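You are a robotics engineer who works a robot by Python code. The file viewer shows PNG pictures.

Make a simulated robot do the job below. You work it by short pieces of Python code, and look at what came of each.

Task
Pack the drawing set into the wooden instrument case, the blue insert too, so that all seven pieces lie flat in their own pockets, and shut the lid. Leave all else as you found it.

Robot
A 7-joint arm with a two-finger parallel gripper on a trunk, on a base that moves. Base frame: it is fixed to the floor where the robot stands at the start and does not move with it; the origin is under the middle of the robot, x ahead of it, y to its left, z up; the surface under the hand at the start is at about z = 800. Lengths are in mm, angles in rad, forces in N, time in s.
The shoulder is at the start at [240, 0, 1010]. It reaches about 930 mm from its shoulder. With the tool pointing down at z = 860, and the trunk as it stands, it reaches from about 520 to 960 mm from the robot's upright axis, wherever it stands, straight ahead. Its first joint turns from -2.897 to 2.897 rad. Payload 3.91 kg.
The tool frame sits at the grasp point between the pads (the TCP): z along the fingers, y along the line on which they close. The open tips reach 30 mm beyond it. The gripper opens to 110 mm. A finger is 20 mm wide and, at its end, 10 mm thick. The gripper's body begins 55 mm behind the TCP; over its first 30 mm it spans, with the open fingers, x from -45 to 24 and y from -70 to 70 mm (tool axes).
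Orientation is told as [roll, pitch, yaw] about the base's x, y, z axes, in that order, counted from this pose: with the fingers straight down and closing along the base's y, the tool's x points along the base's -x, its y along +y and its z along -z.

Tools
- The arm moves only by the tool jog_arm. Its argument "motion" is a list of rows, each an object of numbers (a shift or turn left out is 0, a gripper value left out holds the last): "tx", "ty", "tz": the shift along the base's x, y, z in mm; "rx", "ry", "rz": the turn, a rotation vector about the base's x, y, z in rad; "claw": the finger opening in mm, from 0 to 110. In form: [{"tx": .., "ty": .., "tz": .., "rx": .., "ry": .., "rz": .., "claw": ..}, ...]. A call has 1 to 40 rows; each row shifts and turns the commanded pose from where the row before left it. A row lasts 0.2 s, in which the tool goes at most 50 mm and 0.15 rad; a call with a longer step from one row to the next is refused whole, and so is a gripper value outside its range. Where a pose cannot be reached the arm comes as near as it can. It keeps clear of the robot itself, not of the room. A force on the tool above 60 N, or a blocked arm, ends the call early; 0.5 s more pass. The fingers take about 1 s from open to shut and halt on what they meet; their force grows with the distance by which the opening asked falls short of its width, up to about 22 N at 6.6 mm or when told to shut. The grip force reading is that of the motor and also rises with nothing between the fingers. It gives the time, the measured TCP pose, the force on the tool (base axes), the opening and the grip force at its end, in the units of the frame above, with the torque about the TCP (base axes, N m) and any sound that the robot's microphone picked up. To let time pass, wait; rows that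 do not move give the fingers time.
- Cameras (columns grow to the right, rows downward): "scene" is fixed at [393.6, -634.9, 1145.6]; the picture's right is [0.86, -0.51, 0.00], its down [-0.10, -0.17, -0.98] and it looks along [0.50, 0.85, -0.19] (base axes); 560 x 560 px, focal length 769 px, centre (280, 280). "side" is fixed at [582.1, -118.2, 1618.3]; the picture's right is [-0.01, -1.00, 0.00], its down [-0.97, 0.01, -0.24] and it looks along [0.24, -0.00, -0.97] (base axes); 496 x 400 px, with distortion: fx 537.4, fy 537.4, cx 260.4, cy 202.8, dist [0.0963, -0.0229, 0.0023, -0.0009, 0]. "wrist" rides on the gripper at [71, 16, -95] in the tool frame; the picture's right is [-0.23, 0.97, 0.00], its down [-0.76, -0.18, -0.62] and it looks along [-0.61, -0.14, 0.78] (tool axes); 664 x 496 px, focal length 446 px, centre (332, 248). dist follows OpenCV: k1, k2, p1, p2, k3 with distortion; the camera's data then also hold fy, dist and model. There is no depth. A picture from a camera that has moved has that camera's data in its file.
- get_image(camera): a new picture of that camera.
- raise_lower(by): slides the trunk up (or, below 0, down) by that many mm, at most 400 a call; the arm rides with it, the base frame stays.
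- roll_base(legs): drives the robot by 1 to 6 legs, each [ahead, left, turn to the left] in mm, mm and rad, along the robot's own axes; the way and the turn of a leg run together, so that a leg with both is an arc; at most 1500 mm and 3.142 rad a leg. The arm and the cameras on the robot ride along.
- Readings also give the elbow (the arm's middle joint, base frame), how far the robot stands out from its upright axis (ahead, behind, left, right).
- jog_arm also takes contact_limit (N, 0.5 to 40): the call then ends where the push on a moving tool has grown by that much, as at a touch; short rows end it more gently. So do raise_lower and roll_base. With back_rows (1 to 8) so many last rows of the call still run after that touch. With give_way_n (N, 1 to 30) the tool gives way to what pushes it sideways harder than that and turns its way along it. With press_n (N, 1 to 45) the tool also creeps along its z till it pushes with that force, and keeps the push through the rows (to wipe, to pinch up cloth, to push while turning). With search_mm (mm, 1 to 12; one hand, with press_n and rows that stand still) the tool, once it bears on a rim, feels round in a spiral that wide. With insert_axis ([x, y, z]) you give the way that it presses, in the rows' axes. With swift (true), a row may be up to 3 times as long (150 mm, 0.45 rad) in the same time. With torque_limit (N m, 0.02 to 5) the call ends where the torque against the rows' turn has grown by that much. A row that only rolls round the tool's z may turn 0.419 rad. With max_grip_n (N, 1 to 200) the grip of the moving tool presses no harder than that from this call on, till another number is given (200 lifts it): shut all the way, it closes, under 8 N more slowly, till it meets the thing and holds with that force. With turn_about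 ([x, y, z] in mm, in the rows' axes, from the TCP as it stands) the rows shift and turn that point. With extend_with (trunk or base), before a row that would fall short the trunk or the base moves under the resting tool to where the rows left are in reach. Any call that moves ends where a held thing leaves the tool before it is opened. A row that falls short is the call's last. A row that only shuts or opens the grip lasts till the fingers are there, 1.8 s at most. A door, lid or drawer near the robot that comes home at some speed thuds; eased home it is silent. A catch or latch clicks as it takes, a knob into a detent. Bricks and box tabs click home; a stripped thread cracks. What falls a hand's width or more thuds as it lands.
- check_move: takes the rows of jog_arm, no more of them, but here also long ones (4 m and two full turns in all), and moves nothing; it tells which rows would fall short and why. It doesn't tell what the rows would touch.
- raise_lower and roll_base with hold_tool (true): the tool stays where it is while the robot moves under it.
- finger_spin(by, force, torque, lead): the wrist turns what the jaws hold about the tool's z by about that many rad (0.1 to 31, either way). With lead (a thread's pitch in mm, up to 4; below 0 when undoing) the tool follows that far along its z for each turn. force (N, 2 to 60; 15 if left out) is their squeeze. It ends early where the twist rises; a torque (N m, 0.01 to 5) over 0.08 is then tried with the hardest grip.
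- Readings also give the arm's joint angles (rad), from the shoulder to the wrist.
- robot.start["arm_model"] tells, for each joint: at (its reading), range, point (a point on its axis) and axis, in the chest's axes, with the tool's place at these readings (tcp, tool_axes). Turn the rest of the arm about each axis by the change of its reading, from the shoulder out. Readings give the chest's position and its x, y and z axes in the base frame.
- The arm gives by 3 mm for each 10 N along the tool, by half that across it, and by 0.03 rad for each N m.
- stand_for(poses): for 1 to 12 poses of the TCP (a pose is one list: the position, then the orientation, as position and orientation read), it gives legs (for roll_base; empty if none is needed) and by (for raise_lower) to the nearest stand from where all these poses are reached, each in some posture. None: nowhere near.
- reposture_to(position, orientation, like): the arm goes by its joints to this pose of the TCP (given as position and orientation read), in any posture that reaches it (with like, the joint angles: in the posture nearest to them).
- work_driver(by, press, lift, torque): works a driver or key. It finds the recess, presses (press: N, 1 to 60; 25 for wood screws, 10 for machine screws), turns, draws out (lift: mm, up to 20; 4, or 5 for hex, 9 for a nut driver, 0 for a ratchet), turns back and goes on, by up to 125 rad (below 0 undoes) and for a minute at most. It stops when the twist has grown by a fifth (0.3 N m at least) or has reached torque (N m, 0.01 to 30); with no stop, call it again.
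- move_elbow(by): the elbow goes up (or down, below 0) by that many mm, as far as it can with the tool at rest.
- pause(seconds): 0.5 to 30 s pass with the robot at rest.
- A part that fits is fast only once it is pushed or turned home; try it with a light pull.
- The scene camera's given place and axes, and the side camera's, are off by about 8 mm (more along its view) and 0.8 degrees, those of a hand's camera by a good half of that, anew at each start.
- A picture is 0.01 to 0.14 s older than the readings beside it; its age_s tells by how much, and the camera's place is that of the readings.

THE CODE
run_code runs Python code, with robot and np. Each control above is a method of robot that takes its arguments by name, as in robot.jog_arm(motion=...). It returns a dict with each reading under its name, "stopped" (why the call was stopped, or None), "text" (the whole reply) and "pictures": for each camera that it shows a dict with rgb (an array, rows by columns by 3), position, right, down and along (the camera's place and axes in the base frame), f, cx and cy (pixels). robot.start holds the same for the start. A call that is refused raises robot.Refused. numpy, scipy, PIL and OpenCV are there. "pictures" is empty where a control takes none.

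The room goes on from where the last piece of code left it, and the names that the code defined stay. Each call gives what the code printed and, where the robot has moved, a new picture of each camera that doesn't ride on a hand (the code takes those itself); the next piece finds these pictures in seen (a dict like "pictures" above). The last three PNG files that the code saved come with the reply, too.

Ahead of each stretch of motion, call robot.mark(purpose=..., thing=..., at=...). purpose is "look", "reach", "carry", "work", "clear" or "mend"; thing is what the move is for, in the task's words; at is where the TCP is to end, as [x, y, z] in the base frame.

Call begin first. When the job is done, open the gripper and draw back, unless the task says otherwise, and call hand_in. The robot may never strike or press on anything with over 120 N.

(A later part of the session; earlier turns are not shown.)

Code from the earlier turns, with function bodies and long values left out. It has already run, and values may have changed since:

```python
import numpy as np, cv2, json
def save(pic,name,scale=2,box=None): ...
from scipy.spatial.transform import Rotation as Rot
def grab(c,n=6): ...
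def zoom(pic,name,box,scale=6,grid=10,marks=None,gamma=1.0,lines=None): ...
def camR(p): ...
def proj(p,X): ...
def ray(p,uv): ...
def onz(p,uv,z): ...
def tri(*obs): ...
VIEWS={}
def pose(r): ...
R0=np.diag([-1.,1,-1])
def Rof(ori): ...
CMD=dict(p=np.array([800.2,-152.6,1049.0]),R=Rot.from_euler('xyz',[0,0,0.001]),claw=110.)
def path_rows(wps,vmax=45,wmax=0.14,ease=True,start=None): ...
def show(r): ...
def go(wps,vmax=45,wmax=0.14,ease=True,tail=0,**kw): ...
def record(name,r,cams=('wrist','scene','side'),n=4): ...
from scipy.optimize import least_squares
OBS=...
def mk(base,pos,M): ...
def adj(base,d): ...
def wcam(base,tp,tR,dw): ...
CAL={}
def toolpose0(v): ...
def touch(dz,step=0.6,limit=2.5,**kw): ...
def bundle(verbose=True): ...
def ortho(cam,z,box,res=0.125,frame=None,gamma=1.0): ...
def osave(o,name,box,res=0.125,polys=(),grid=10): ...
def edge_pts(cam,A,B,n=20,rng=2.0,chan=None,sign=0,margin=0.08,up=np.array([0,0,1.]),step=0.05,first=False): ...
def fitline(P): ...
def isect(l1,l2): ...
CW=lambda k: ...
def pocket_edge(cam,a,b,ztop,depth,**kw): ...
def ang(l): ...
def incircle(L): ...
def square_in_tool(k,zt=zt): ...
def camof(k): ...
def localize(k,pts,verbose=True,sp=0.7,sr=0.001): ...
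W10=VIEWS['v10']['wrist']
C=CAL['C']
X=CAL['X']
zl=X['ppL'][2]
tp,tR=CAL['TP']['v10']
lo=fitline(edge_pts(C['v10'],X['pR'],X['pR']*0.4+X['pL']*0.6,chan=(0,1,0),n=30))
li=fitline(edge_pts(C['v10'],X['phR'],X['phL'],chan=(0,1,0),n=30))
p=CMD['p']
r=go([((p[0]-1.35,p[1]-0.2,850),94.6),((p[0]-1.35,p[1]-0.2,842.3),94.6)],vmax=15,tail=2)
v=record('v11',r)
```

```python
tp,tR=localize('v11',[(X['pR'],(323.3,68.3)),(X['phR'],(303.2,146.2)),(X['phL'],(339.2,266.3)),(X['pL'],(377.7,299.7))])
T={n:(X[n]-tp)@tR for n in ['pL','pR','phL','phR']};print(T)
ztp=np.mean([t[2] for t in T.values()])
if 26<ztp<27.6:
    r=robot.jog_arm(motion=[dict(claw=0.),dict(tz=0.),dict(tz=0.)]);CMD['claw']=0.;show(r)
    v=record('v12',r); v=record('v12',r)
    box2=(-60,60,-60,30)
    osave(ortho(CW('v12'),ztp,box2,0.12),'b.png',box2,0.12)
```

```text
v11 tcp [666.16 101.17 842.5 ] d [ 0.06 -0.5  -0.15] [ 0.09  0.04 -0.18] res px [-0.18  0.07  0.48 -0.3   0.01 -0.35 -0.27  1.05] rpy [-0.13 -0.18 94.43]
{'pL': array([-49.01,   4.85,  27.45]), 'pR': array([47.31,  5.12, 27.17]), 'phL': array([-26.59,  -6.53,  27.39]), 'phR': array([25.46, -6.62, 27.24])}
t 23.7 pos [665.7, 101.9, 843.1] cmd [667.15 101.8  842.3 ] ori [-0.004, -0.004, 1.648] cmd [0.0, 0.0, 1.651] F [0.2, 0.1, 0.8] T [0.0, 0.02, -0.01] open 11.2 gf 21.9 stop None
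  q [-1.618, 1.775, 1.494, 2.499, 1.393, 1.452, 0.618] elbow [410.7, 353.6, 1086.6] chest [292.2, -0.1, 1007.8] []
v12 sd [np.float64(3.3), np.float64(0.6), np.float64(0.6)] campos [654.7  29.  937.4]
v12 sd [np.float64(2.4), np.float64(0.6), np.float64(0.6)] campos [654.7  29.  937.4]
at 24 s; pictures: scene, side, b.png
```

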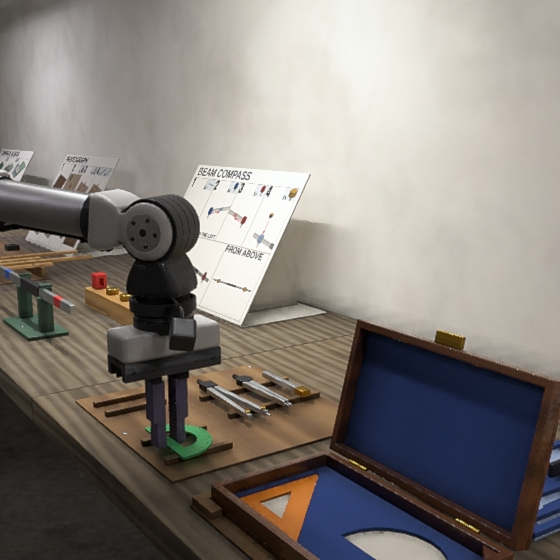

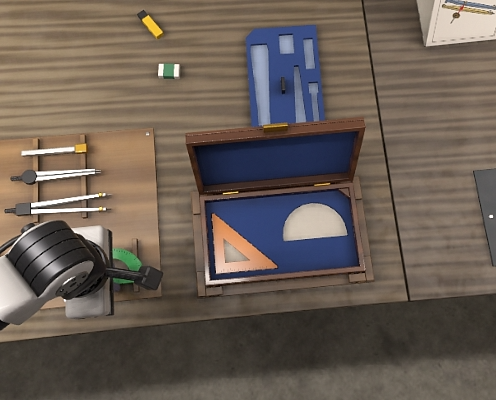

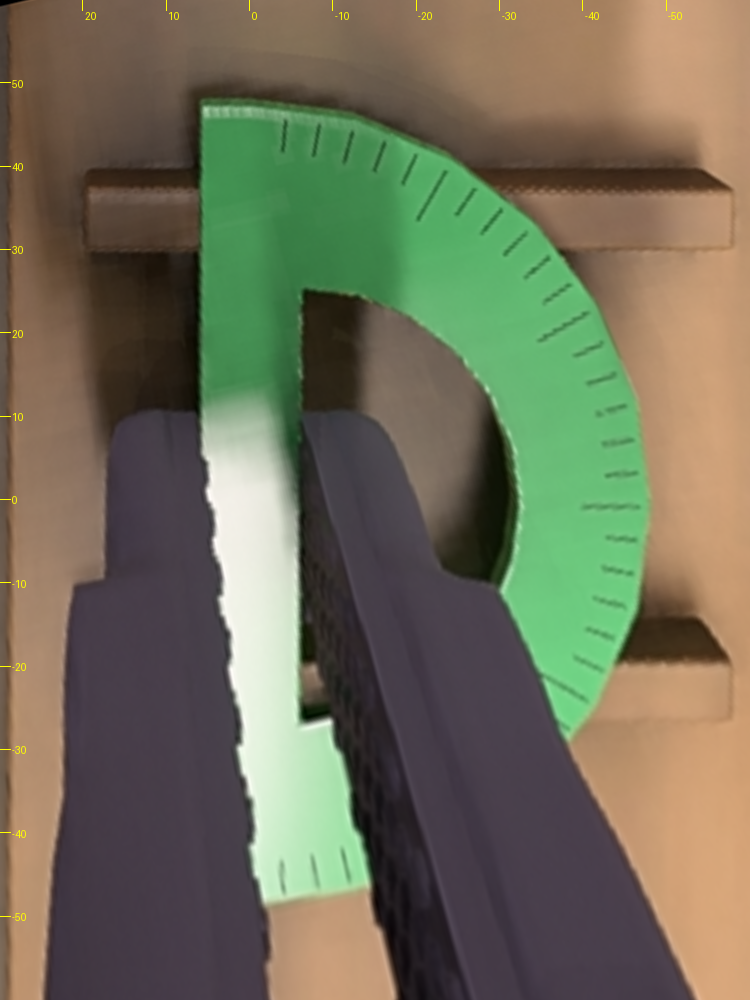

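```python
def place(P,x,y,a):
    a=np.radians(a);return np.array(P,float)@np.array([[np.cos(a),np.sin(a)],[-np.sin(a),np.cos(a)]])+[x,y]
def offs(P,c):
    """offset a CCW polygon outward by c"""
    P=np.array(P,float);n=len(P);L=[]
    for i in range(n):
        u=P[(i+1)%n]-P[i];u/=np.linalg.norm(u);L.append((P[i]+c*np.array([u[1],-u[0]]),u))
    out=[]
    for i in range(n):
        a,b=L[i-1],L[i]
        out.append(b[0] if abs(a[1][0]*b[1][1]-a[1][1]*b[1][0])<1e-6 else isect(a,b))
    return np.array(out)
# local frame: x toward the apex, y along the straight edge
PROT=np.array([(-6,-48)]+[(48*np.cos(t),48*np.sin(t)) for t in np.radians(np.arange(-90,91,15))]+[(-6,48)])
def fit_shape(getpts,P,x0,edges=None,c0=0.,fixc=False,iters=2):
    x=np.array([*x0,c0],float)
    for it in range(iters):
        Q=place(offs(P,x[3]),*x[:3]);data=[]
        for i in (edges if edges is not None else range(len(P))):
            pts=getpts(Q[i],Q[(i+1)%len(P)],i)
            if len(pts): data.append((i,pts[:,:2]))
        def res(x):
            Q=place(offs(P,x[3]),*x[:3]);o=[]
            for i,pts in data:
                u=Q[(i+1)%len(P)]-Q[i];u/=np.linalg.norm(u);o.append((pts-Q[i])@[u[1],-u[0]])
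            if fixc:o.append([(x[3]-c0)*100])
            return np.concatenate(o)/0.1
        s=least_squares(res,x,loss='cauchy');x=s.x
    print('fit',x,'n',len(s.fun),'med',np.median(np.abs(s.fun))*0.1);return x
npts=lambda a,b:max(3,int(np.linalg.norm(np.array(a)-b)/2))
for cn in ['v0','D','v7','v8']:
    cam=dict(C[cn])
    if cn=='D': cam['rgb']=VIEWS['v3']['side']['rgb']
    xx=fit_shape(lambda a,b,i:pocket_edge(cam,a,b,zl,3.2,n=npts(a,b),rng=2),PROT,(729.5,-199.6,4.4),c0=0.9)
    if cn=='v0': PPK=xx
    print(cn,place(offs(PROT,xx[3]),*xx[:3])[[0,-1]])
def prot_in_tool(k): return fit_shape(lambda a,b,i:edge_pts(CW(k),[*a,ztp],[*b,ztp],n=npts(a,b),rng=1.2,chan=(-0.5,1,0.3),sign=1),PROT,(-0.9,-0.1,-90),edges=[4,5,6,7,8,9,10,11,12,13,14])
PRT=prot_in_tool('v12')
```

```text
fit [ 730.   -200.21    4.37    1.03] n 127 med 0.04799241415693549
v0 [[ 726.72 -249.63]
 [ 719.25 -151.85]]
fit [ 729.24 -199.98    4.33    0.81] n 126 med 0.09878645104396402
D [[ 726.13 -249.16]
 [ 718.77 -151.83]]
fit [ 730.12 -199.84    4.47    0.84] n 61 med 0.011719064240439706
v7 [[ 727.11 -249.06]
 [ 719.5  -151.68]]
fit [ 729.8  -199.76    4.45    0.79] n 58 med 0.014754772077210732
v8 [[ 726.82 -248.92]
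 [ 719.25 -151.64]]
fit [ -0.61  -0.13 -89.89  -0.03] n 80 med 0.07367462078804303
at 24 s; pictures: none, as the robot has not moved
```

```python
robot.mark(purpose='carry',thing='protractor',at=[729.9,-200.6,843])
p=CMD['p']
r=go([((p[0],p[1],858),),((p[0]+5,p[1]-25,878),),((726,-178,878),94.6),((730.8,-200.9,862),94.6),((730.8,-200.9,848),94.6)],tail=2)
v=record('v13',r); v=record('v13',r); save(v['wrist'],'a.png',2)
PRT=prot_in_tool('v13')
zoom(v['scene'],'b.png',(300,440,480,560),7,gamma=0.7)
```

```text
t 26.1 pos [731.3, -201.5, 846.4] cmd [ 730.8 -200.9  848. ] ori [-0.004, -0.004, 1.648] cmd [0.0, 0.0, 1.651] F [0.3, -0.4, 0.4] T [-0.01, -0.01, -0.01] open 11.2 gf 22.6 stop None
  q [-0.557, 1.861, 1.595, 2.173, 1.347, 1.391, -0.096] elbow [705.1, 155.1, 1111.8] chest [292.2, -0.1, 1008.4] []
v13 sd [np.float64(1.2), np.float64(0.6), np.float64(0.6)] campos [ 719.9 -273.1  941.6]
v13 sd [np.float64(2.6), np.float64(0.6), np.float64(0.6)] campos [ 719.9 -273.1  941.6]
fit [ -0.57  -0.16 -89.95  -0.04] n 84 med 0.0485772430957531
at 26 s; pictures: scene, side, a.png, b.png
```

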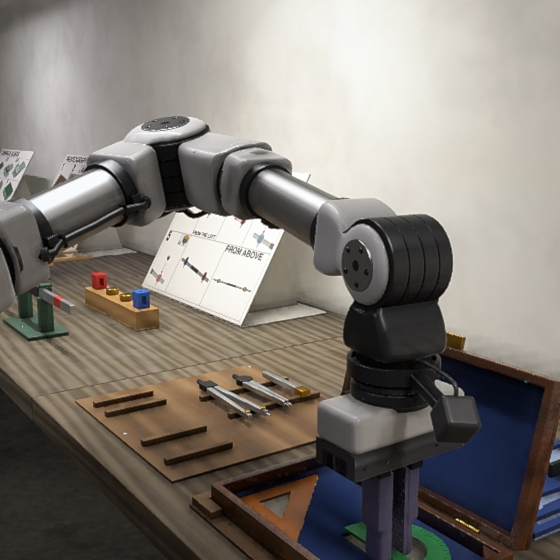

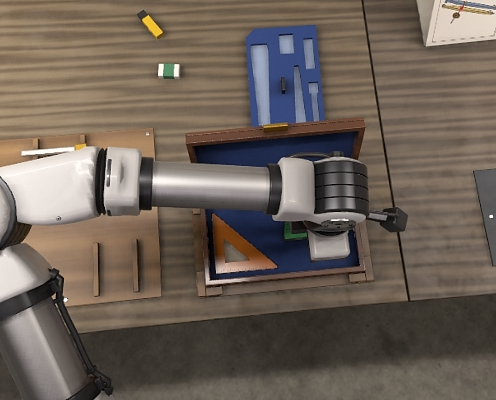

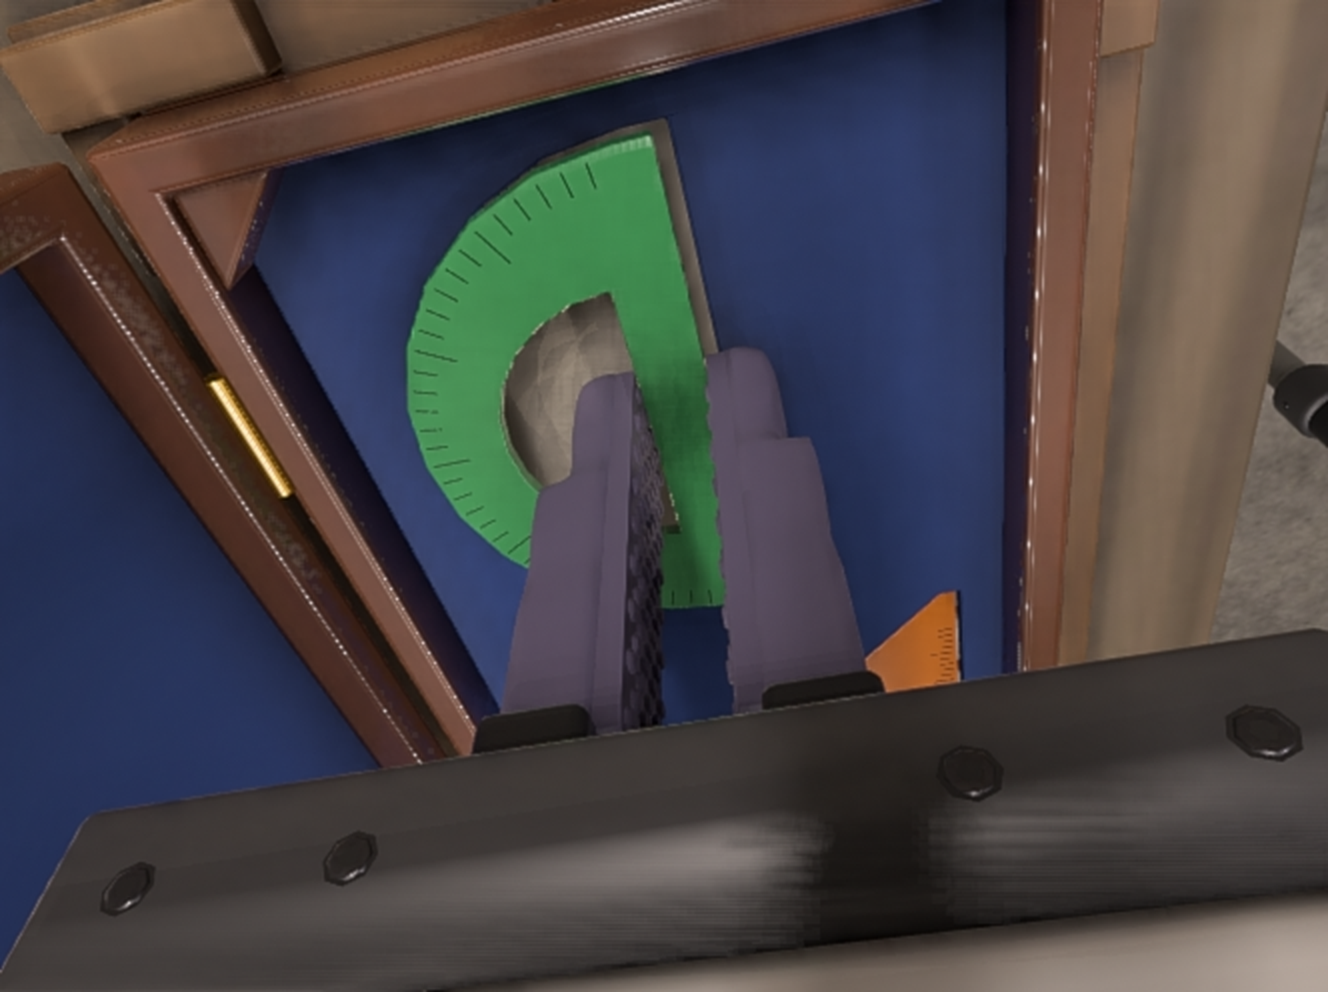

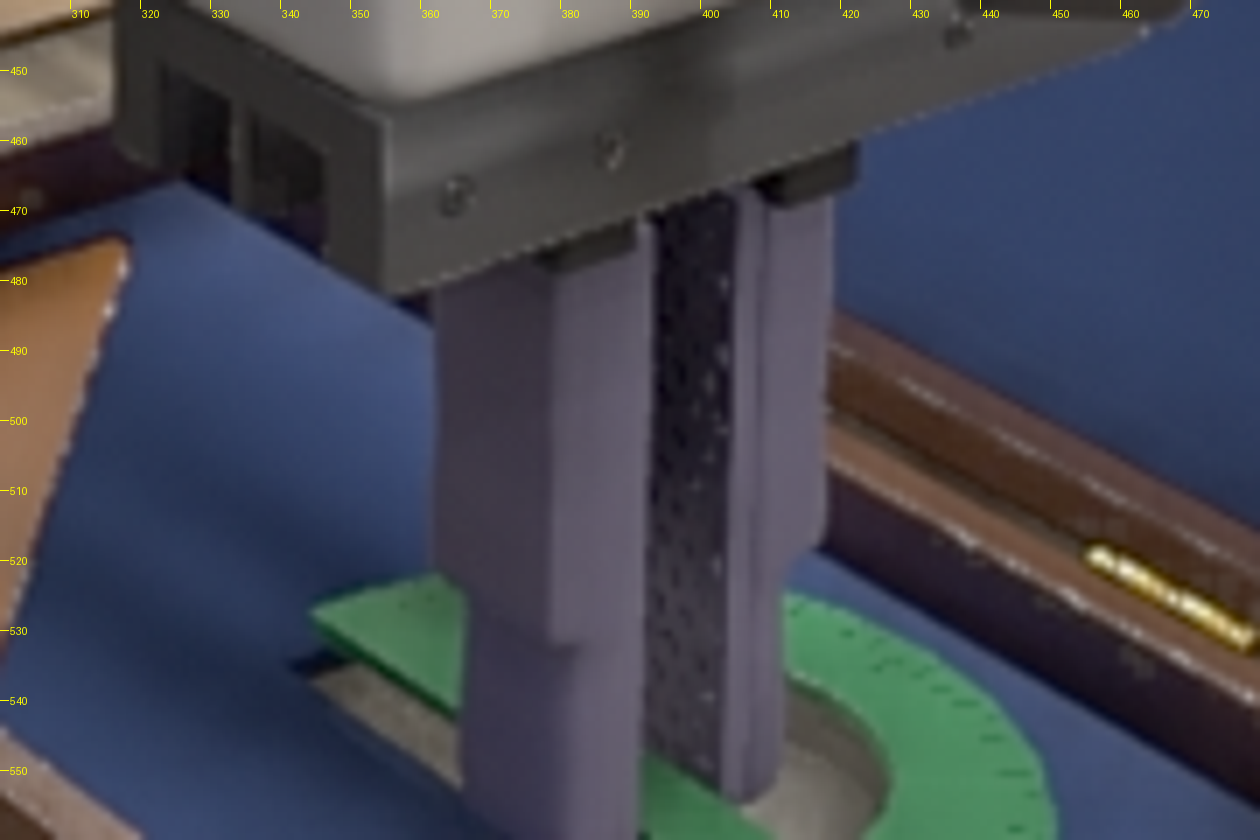

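```python
W13=VIEWS['v13']['wrist']
zoom(W13,'a.png',(230,45,380,190),8,gamma=0.5)
zoom(W13,'b.png',(30,60,190,260),6,gamma=0.6)
zoom(W13,'c.png',(420,270,540,350),8,gamma=0.6)
c,tp,tR=camof('v13');print(tp,{n:proj(c,X[n]) for n in ['ppR','hingeR','lidIBR']})
```

```text
[ 730.88 -201.07  847.07] {'ppR': array([332.89,  59.29]), 'hingeR': array([125.47, 217.87]), 'lidIBR': array([ 30.8 , 115.87])}
at 26 s; pictures: a.png, b.png, c.png
```

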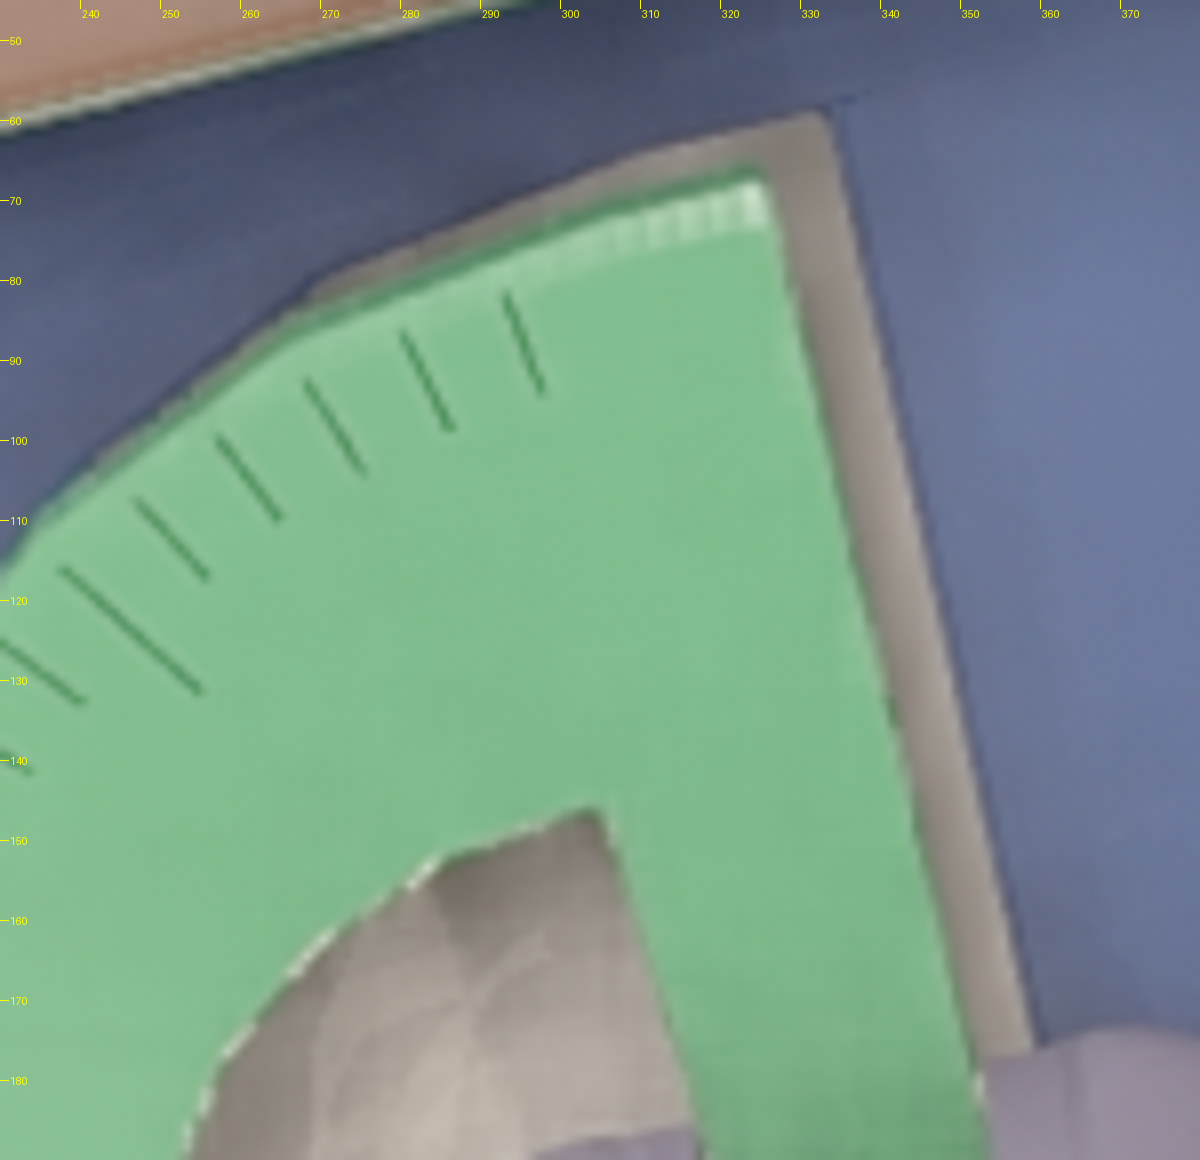

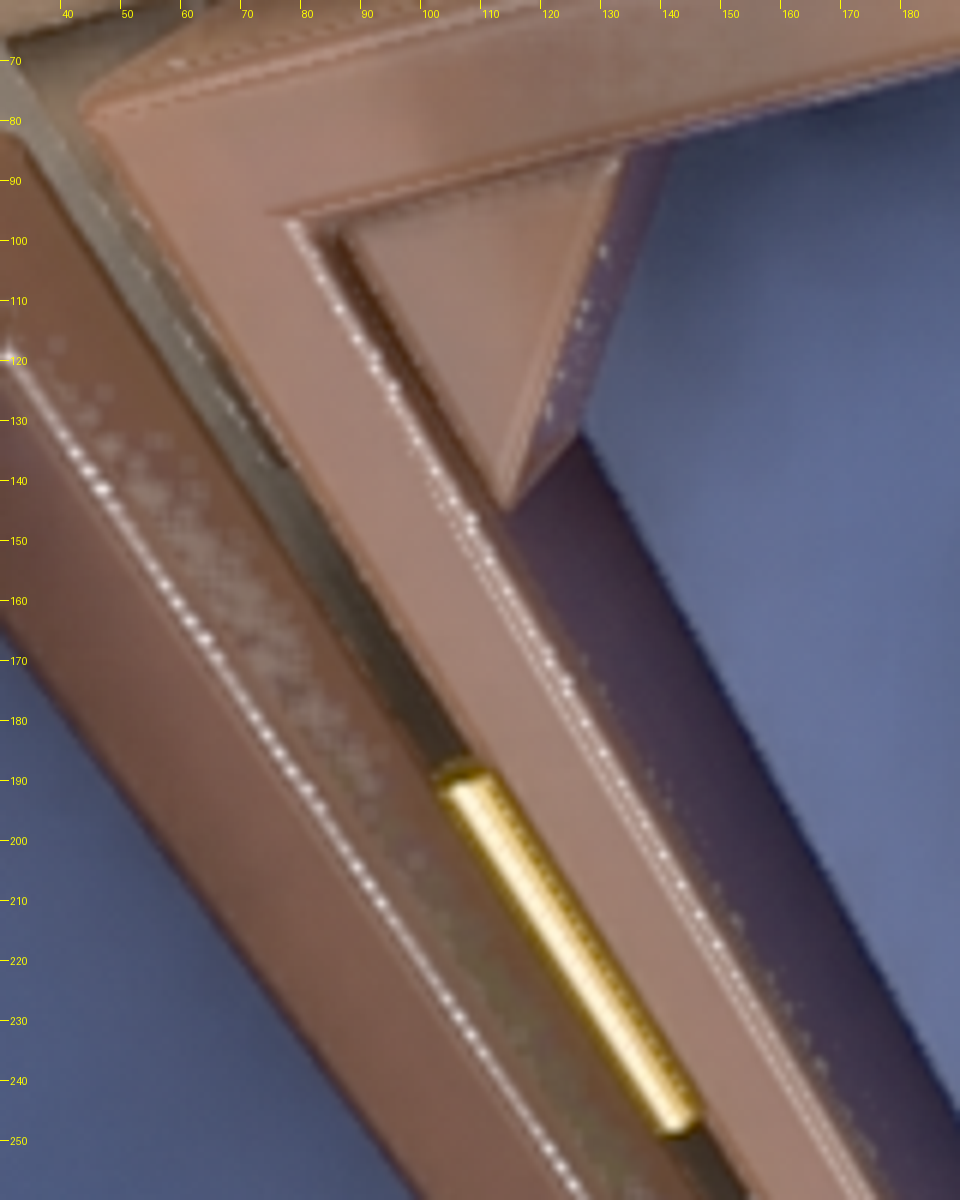

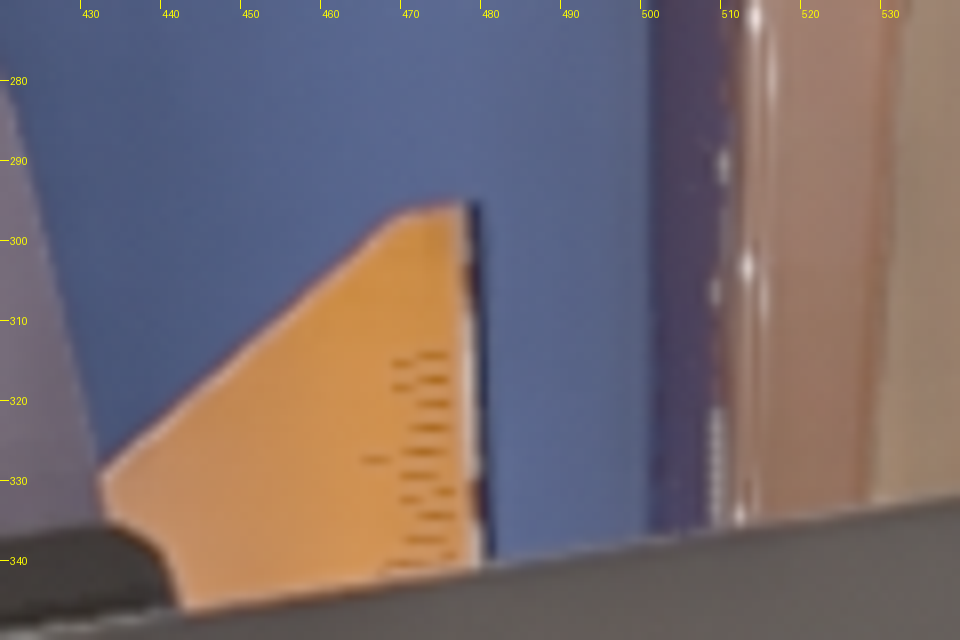

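```python
tp,tR=localize('v13',[(X['ppR'],(333.2,58.3)),(X['hingeR'],(125.3,218.3)),(X['lidIBR'],(31.5,117.5))],sp=0.8)
c,tp,tR=camof('v13')
q=onz(c,[(333.2,58.3),(359.3,176)],zl);print(q,(q-tp)@tR)
xx=fit_shape(lambda a,b,i:edge_pts(c,[*a,zl],[*(b if i!=14 else a*0.45+b*0.55),zl] if i!=14 else [*b,zl],n=npts(a,b),rng=0.9,chan=(1,0,-1),sign=1) if i!=14 else edge_pts(c,[*(a*0.4+b*0.6),zl],[*b,zl],n=20,rng=0.9,chan=(1,0,-1),sign=1),PROT,(729.9,-199.9,4.42),c0=0.85,fixc=True,edges=[0,1,2,14])
w=tp+tR@[PRT[0],PRT[1],ztp];yaw=Rot.from_matrix(tR@R0).as_euler('xyz',degrees=True)[2]
print('piece centre',w,'angle',yaw+180-PRT[2]-360,'err',w[:2]-xx[:2])
```

```text
v13 tcp [ 730.98 -201.18  847.  ] d [ 0.09 -0.11 -0.07] [ 0.1   0.15 -0.44] res px [-0.03  1.39  0.51  0.01 -0.33 -1.04] rpy [-0.12 -0.15 94.41]
[[ 726.55 -248.99  812.58]
 [ 723.34 -208.39  812.58]] [[47.41  8.17 34.28]
 [ 6.68  8.24 34.38]]
fit [ 729.54 -199.81    4.36    0.85] n 36 med 0.026524443687618134
piece centre [ 731.14 -200.53  819.69] angle 4.361950517926061 err [ 1.61 -0.72]
at 26 s; pictures: none, as the robot has not moved
```

```python
p=CMD['p']
r=go([((p[0]-1.5,p[1]+0.65,845.2),94.6)],tail=2)
v=record('v14',r,cams=('wrist',)); 
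c,tp,tR=camof('v14')
def prot_err(k):
    c,tp,tR=camof(k)
    xx=fit_shape(lambda a,b,i:edge_pts(c,[*a,zl],[*b,zl],n=npts(a,b),rng=0.7,chan=(1,0,-1),sign=1) if i!=14 else edge_pts(c,[*(a*0.4+b*0.6),zl],[*b,zl],n=20,rng=0.7,chan=(1,0,-1),sign=1),PROT,(729.7,-199.9,4.42),c0=0.85,fixc=True,edges=[0,1,14])
    w=tp+tR@[PRT[0],PRT[1],ztp];print(tp,'err',w[:2]-xx[:2])
prot_err('v14')
zoom(v['wrist'],'a.png',(190,45,380,200),6,gamma=0.5)
```

```text
t 26.9 pos [731.0, -199.5, 844.7] cmd [ 729.3  -200.25  845.2 ] ori [-0.004, -0.004, 1.648] cmd [0.0, 0.0, 1.651] F [0.2, 0.0, -0.3] T [0.01, 0.0, -0.02] open 11.2 gf 21.7 stop None
  q [-0.56, 1.857, 1.6, 2.178, 1.353, 1.388, -0.098] elbow [702.3, 155.8, 1109.2] chest [292.3, -0.1, 1008.4] []
v14 sd [np.float64(1.4)] campos [ 718.7 -273.4  938.4]
fit [ 729.16 -199.85    4.49    0.85] n 30 med 0.0147820242527118
[ 729.89 -200.29  844.51] err [0.9  0.22]
at 27 s; pictures: scene, side, a.png
```

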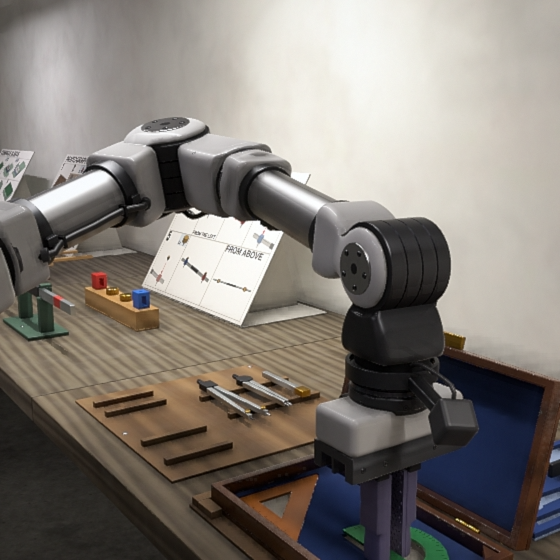

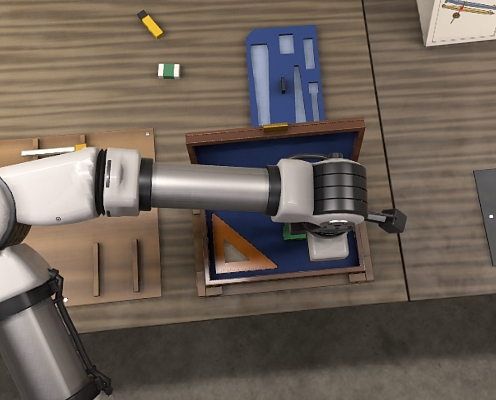

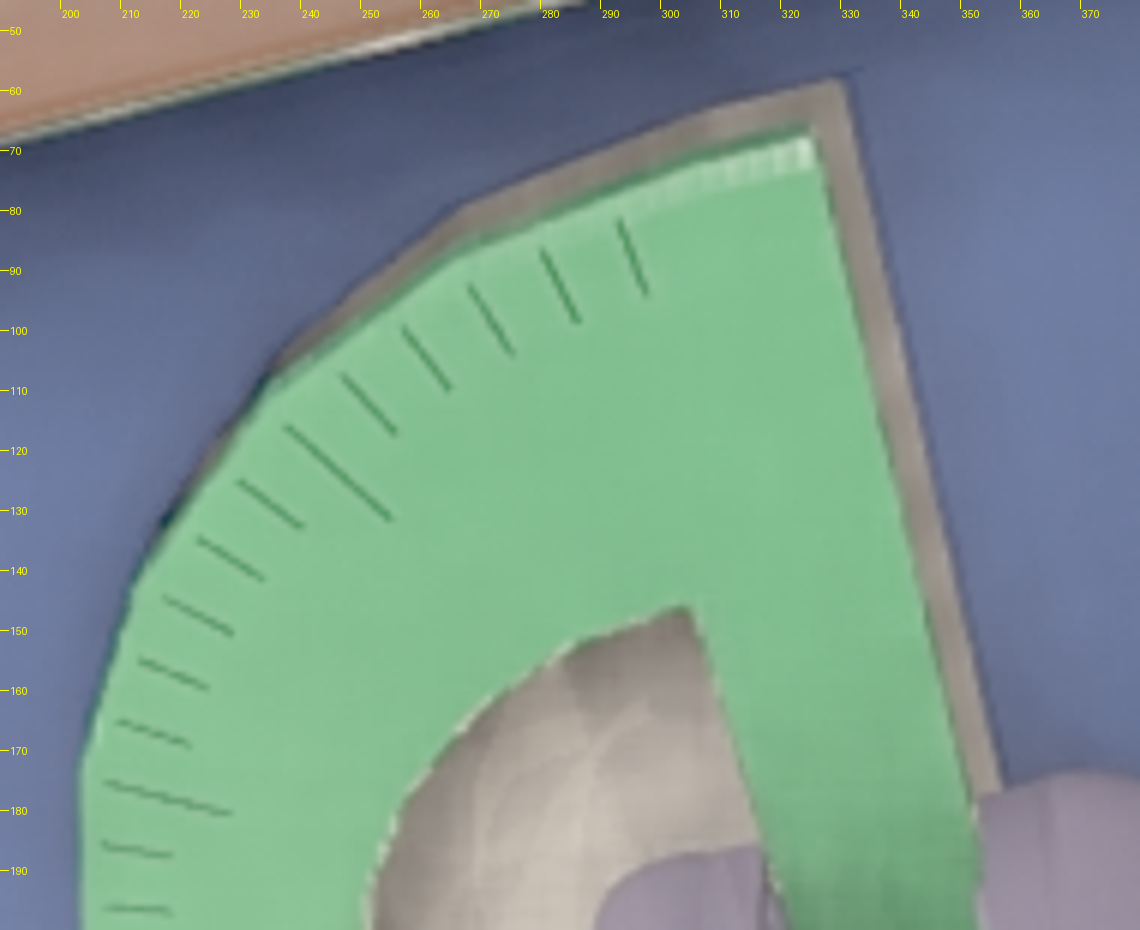

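```python
r=robot.jog_arm(motion=[dict(tx=-0.8,ty=-0.2,tz=-0.5)]+[dict(tz=-0.6)]*6,contact_limit=2.5);CMD['p']=CMD['p']+[-0.8,-0.2,0];CMD['p'][2]=843.3;show(r)
v=record('v15',r,cams=('wrist',));VIEWS['v15']['loaded']=True
prot_err('v15')
zoom(v['wrist'],'a.png',(190,45,380,300),4.5,gamma=0.5)
```

```text
t 28.8 pos [728.3, -201.7, 843.9] cmd [ 728.5  -200.45  843.3 ] ori [-0.004, -0.004, 1.648] cmd [0.0, 0.0, 1.651] F [0.1, 0.0, 0.1] T [-0.04, -0.01, -0.03] open 11.2 gf 21.7 stop stopped in row 7: the force on the tool changed by as much as was asked; the commanded pose now lies on the row's line, as far along as the tool got
  q [-0.559, 1.857, 1.604, 2.183, 1.356, 1.386, -0.105] elbow [702.5, 154.2, 1107.4] chest [292.2, -0.1, 1008.4] []
v15 sd [np.float64(3.8)] campos [ 717.3 -273.   937. ]
fit [ 729.12 -200.34    4.33    0.85] n 30 med 0.0369516181491051
[ 728.25 -201.16  843.11] err [-0.68 -0.13]
at 29 s; pictures: scene, side, a.png
```

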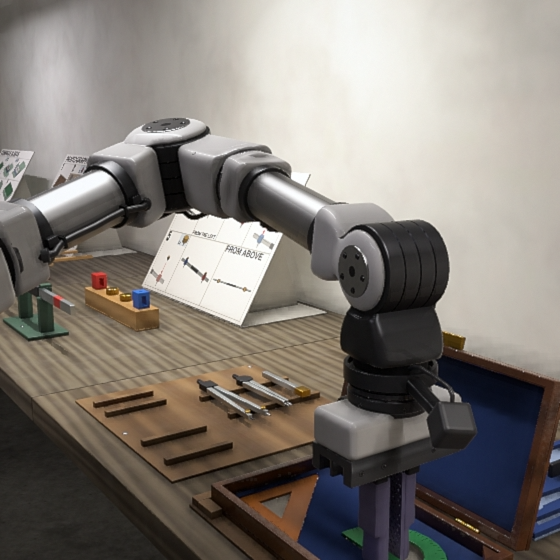

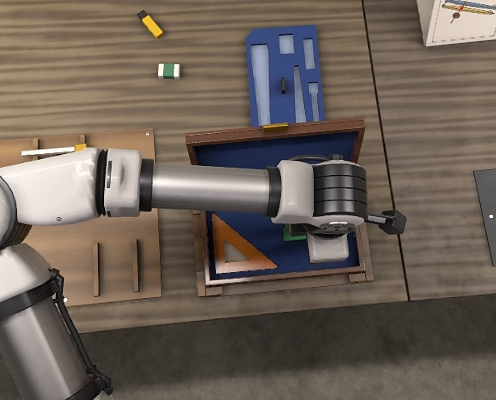

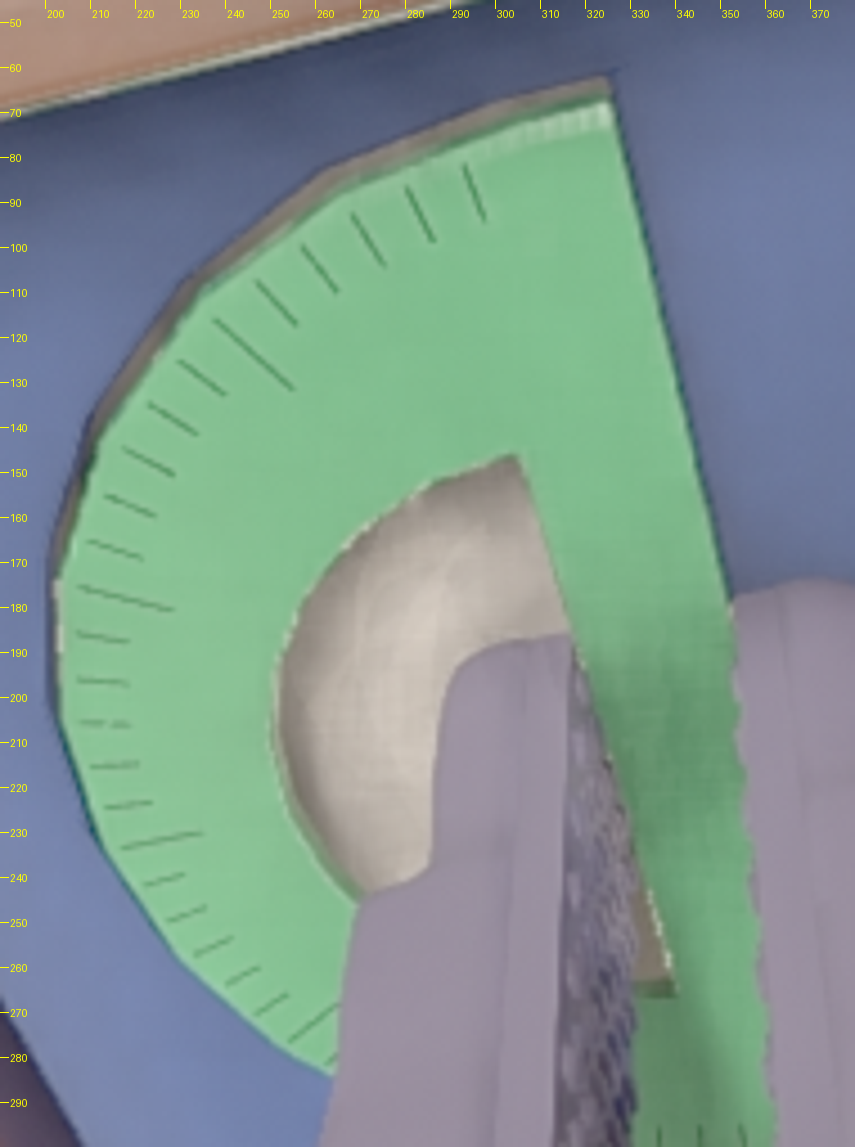

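```python
r=robot.jog_arm(motion=[dict(tx=0.55,tz=0.3),dict(tz=0.),dict(tz=0.)]);CMD['p']=CMD['p']+[0.55,0,0.3];show(r)
v=record('v16',r,cams=('wrist',));prot_err('v16')
robot.mark(purpose='clear',thing='protractor',at=[729,-200,880])
r=robot.jog_arm(motion=[dict(claw=17.),dict(tz=0.)]);CMD['claw']=17.;show(r)
v=record('v17',r)
zoom(v['wrist'],'a.png',(180,45,400,320),4.5,gamma=0.5)
zoom(v['scene'],'b.png',(320,490,480,560),8,gamma=0.7)
```

```text
t 29.5 pos [728.3, -201.7, 843.9] cmd [ 729.05 -200.45  843.6 ] ori [-0.004, -0.004, 1.648] cmd [0.0, 0.0, 1.651] F [0.8, -0.7, -0.2] T [-0.02, 0.02, 0.02] open 11.2 gf 22.1 stop None
  q [-0.559, 1.857, 1.604, 2.183, 1.356, 1.386, -0.103] elbow [702.5, 154.2, 1107.4] chest [292.2, -0.1, 1008.4] []
v16 sd [np.float64(6.1)] campos [ 717.3 -273.   937. ]
fit [ 729.3  -200.14    4.42    0.85] n 30 med 0.03183351578402558
[ 728.45 -200.96  843.24] err [-0.69 -0.17]
t 30.5 pos [728.3, -201.7, 843.9] cmd [ 729.05 -200.45  843.6 ] ori [-0.002, -0.005, 1.656] cmd [0.0, 0.0, 1.651] F [-1.2, 0.2, 0.3] T [-0.02, -0.01, -0.01] open 16.9 gf 0.0 stop None
  q [-0.559, 1.857, 1.604, 2.183, 1.356, 1.384, -0.112] elbow [703.3, 154.7, 1107.9] chest [292.2, -0.1, 1008.4] []
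v17 sd [np.float64(1.6), np.float64(0.6), np.float64(0.6)] campos [ 716.9 -272.2  937.6]
at 31 s; pictures: scene, side, a.png, b.png
```

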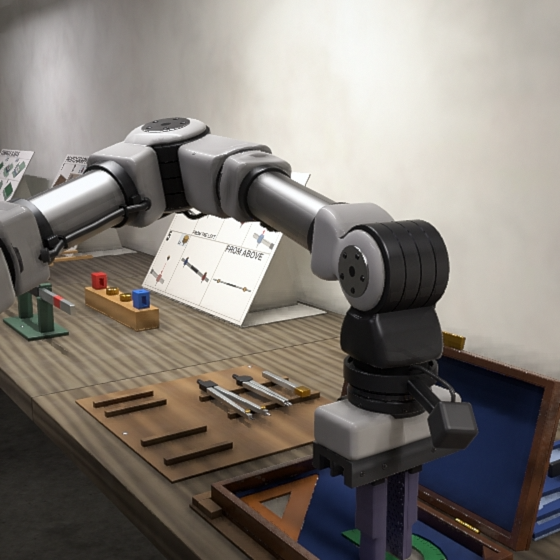

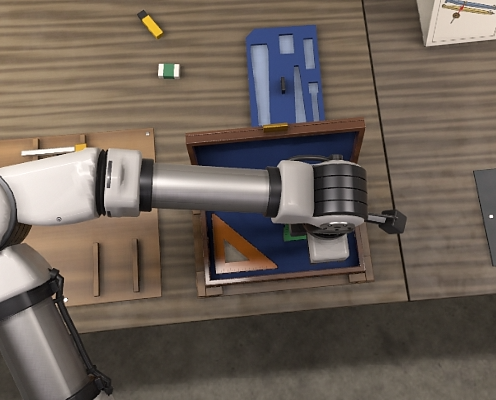

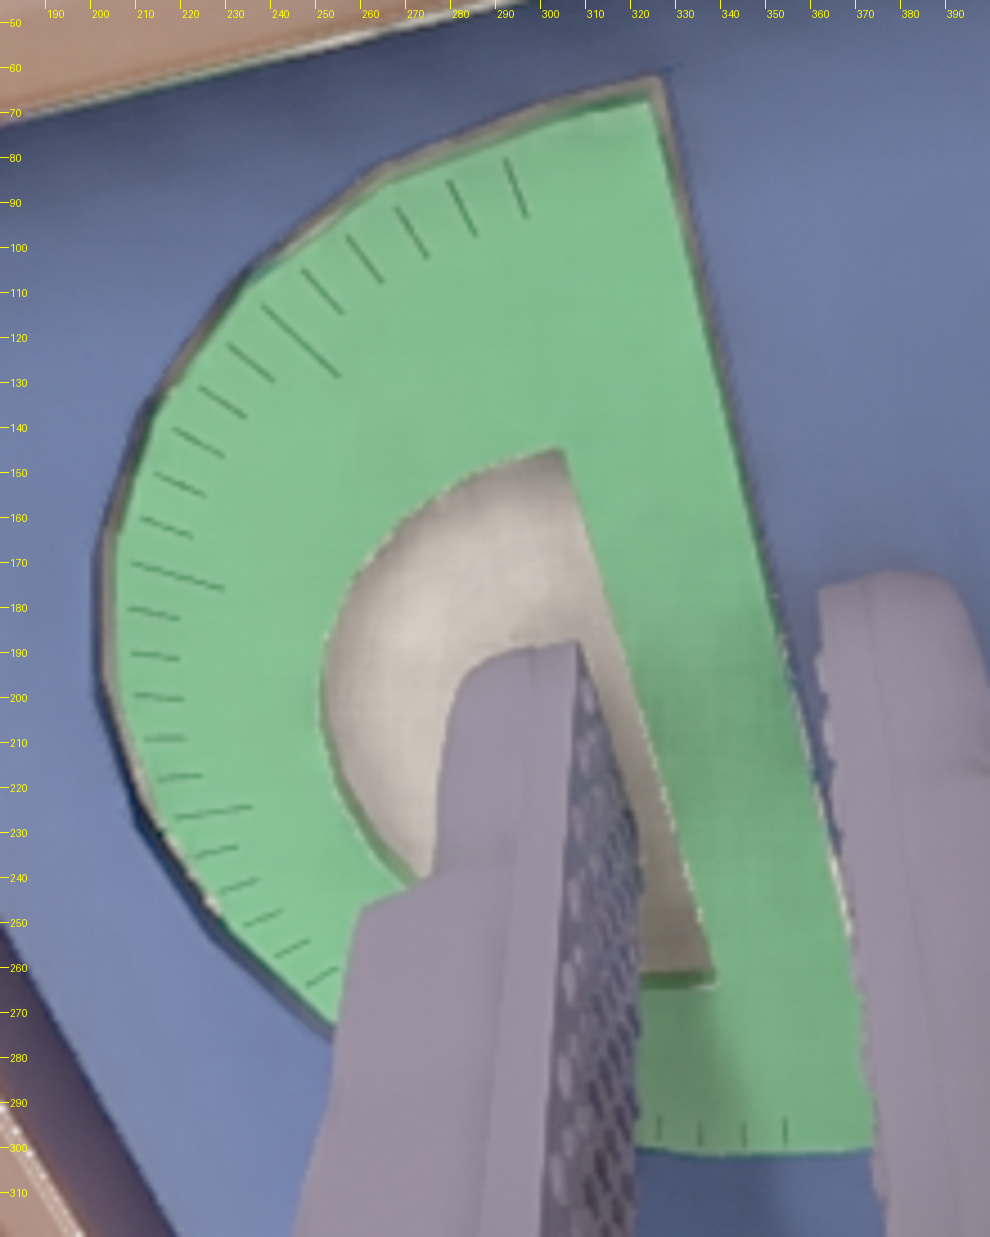

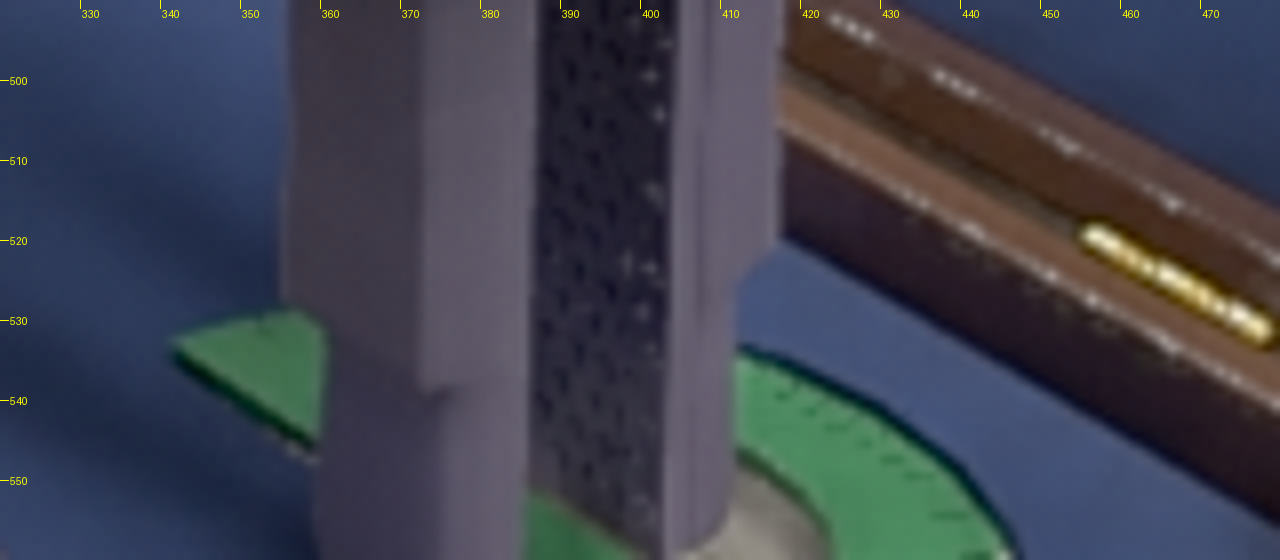

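```python
robot.mark(purpose='mend',thing='protractor',at=[733,-200,843.3])
d=np.array([np.cos(np.radians(4.4)),np.sin(np.radians(4.4)),0])
r=go([(CMD['p']+d*4.0,)],vmax=1.0,ease=False,tail=2)
v=record('v18',r)
zoom(v['wrist'],'a.png',(180,45,400,320),4.5,gamma=0.5)
zoom(v['scene'],'b.png',(320,490,480,560),8,gamma=0.7)
```

```text
t 31.8 pos [733.1, -199.7, 843.6] cmd [ 733.04 -200.14  843.6 ] ori [-0.002, -0.005, 1.656] cmd [0.0, 0.0, 1.651] F [-0.4, -0.6, -0.1] T [-0.02, -0.04, 0.0] open 16.9 gf 0.0 stop None
  q [-0.56, 1.857, 1.606, 2.173, 1.356, 1.386, -0.101] elbow [702.4, 156.7, 1108.1] chest [292.2, -0.1, 1008.4] []
v18 sd [np.float64(3.9), np.float64(0.6), np.float64(0.6)] campos [ 720.5 -271.6  937.4]
at 32 s; pictures: scene, side, a.png, b.png
```

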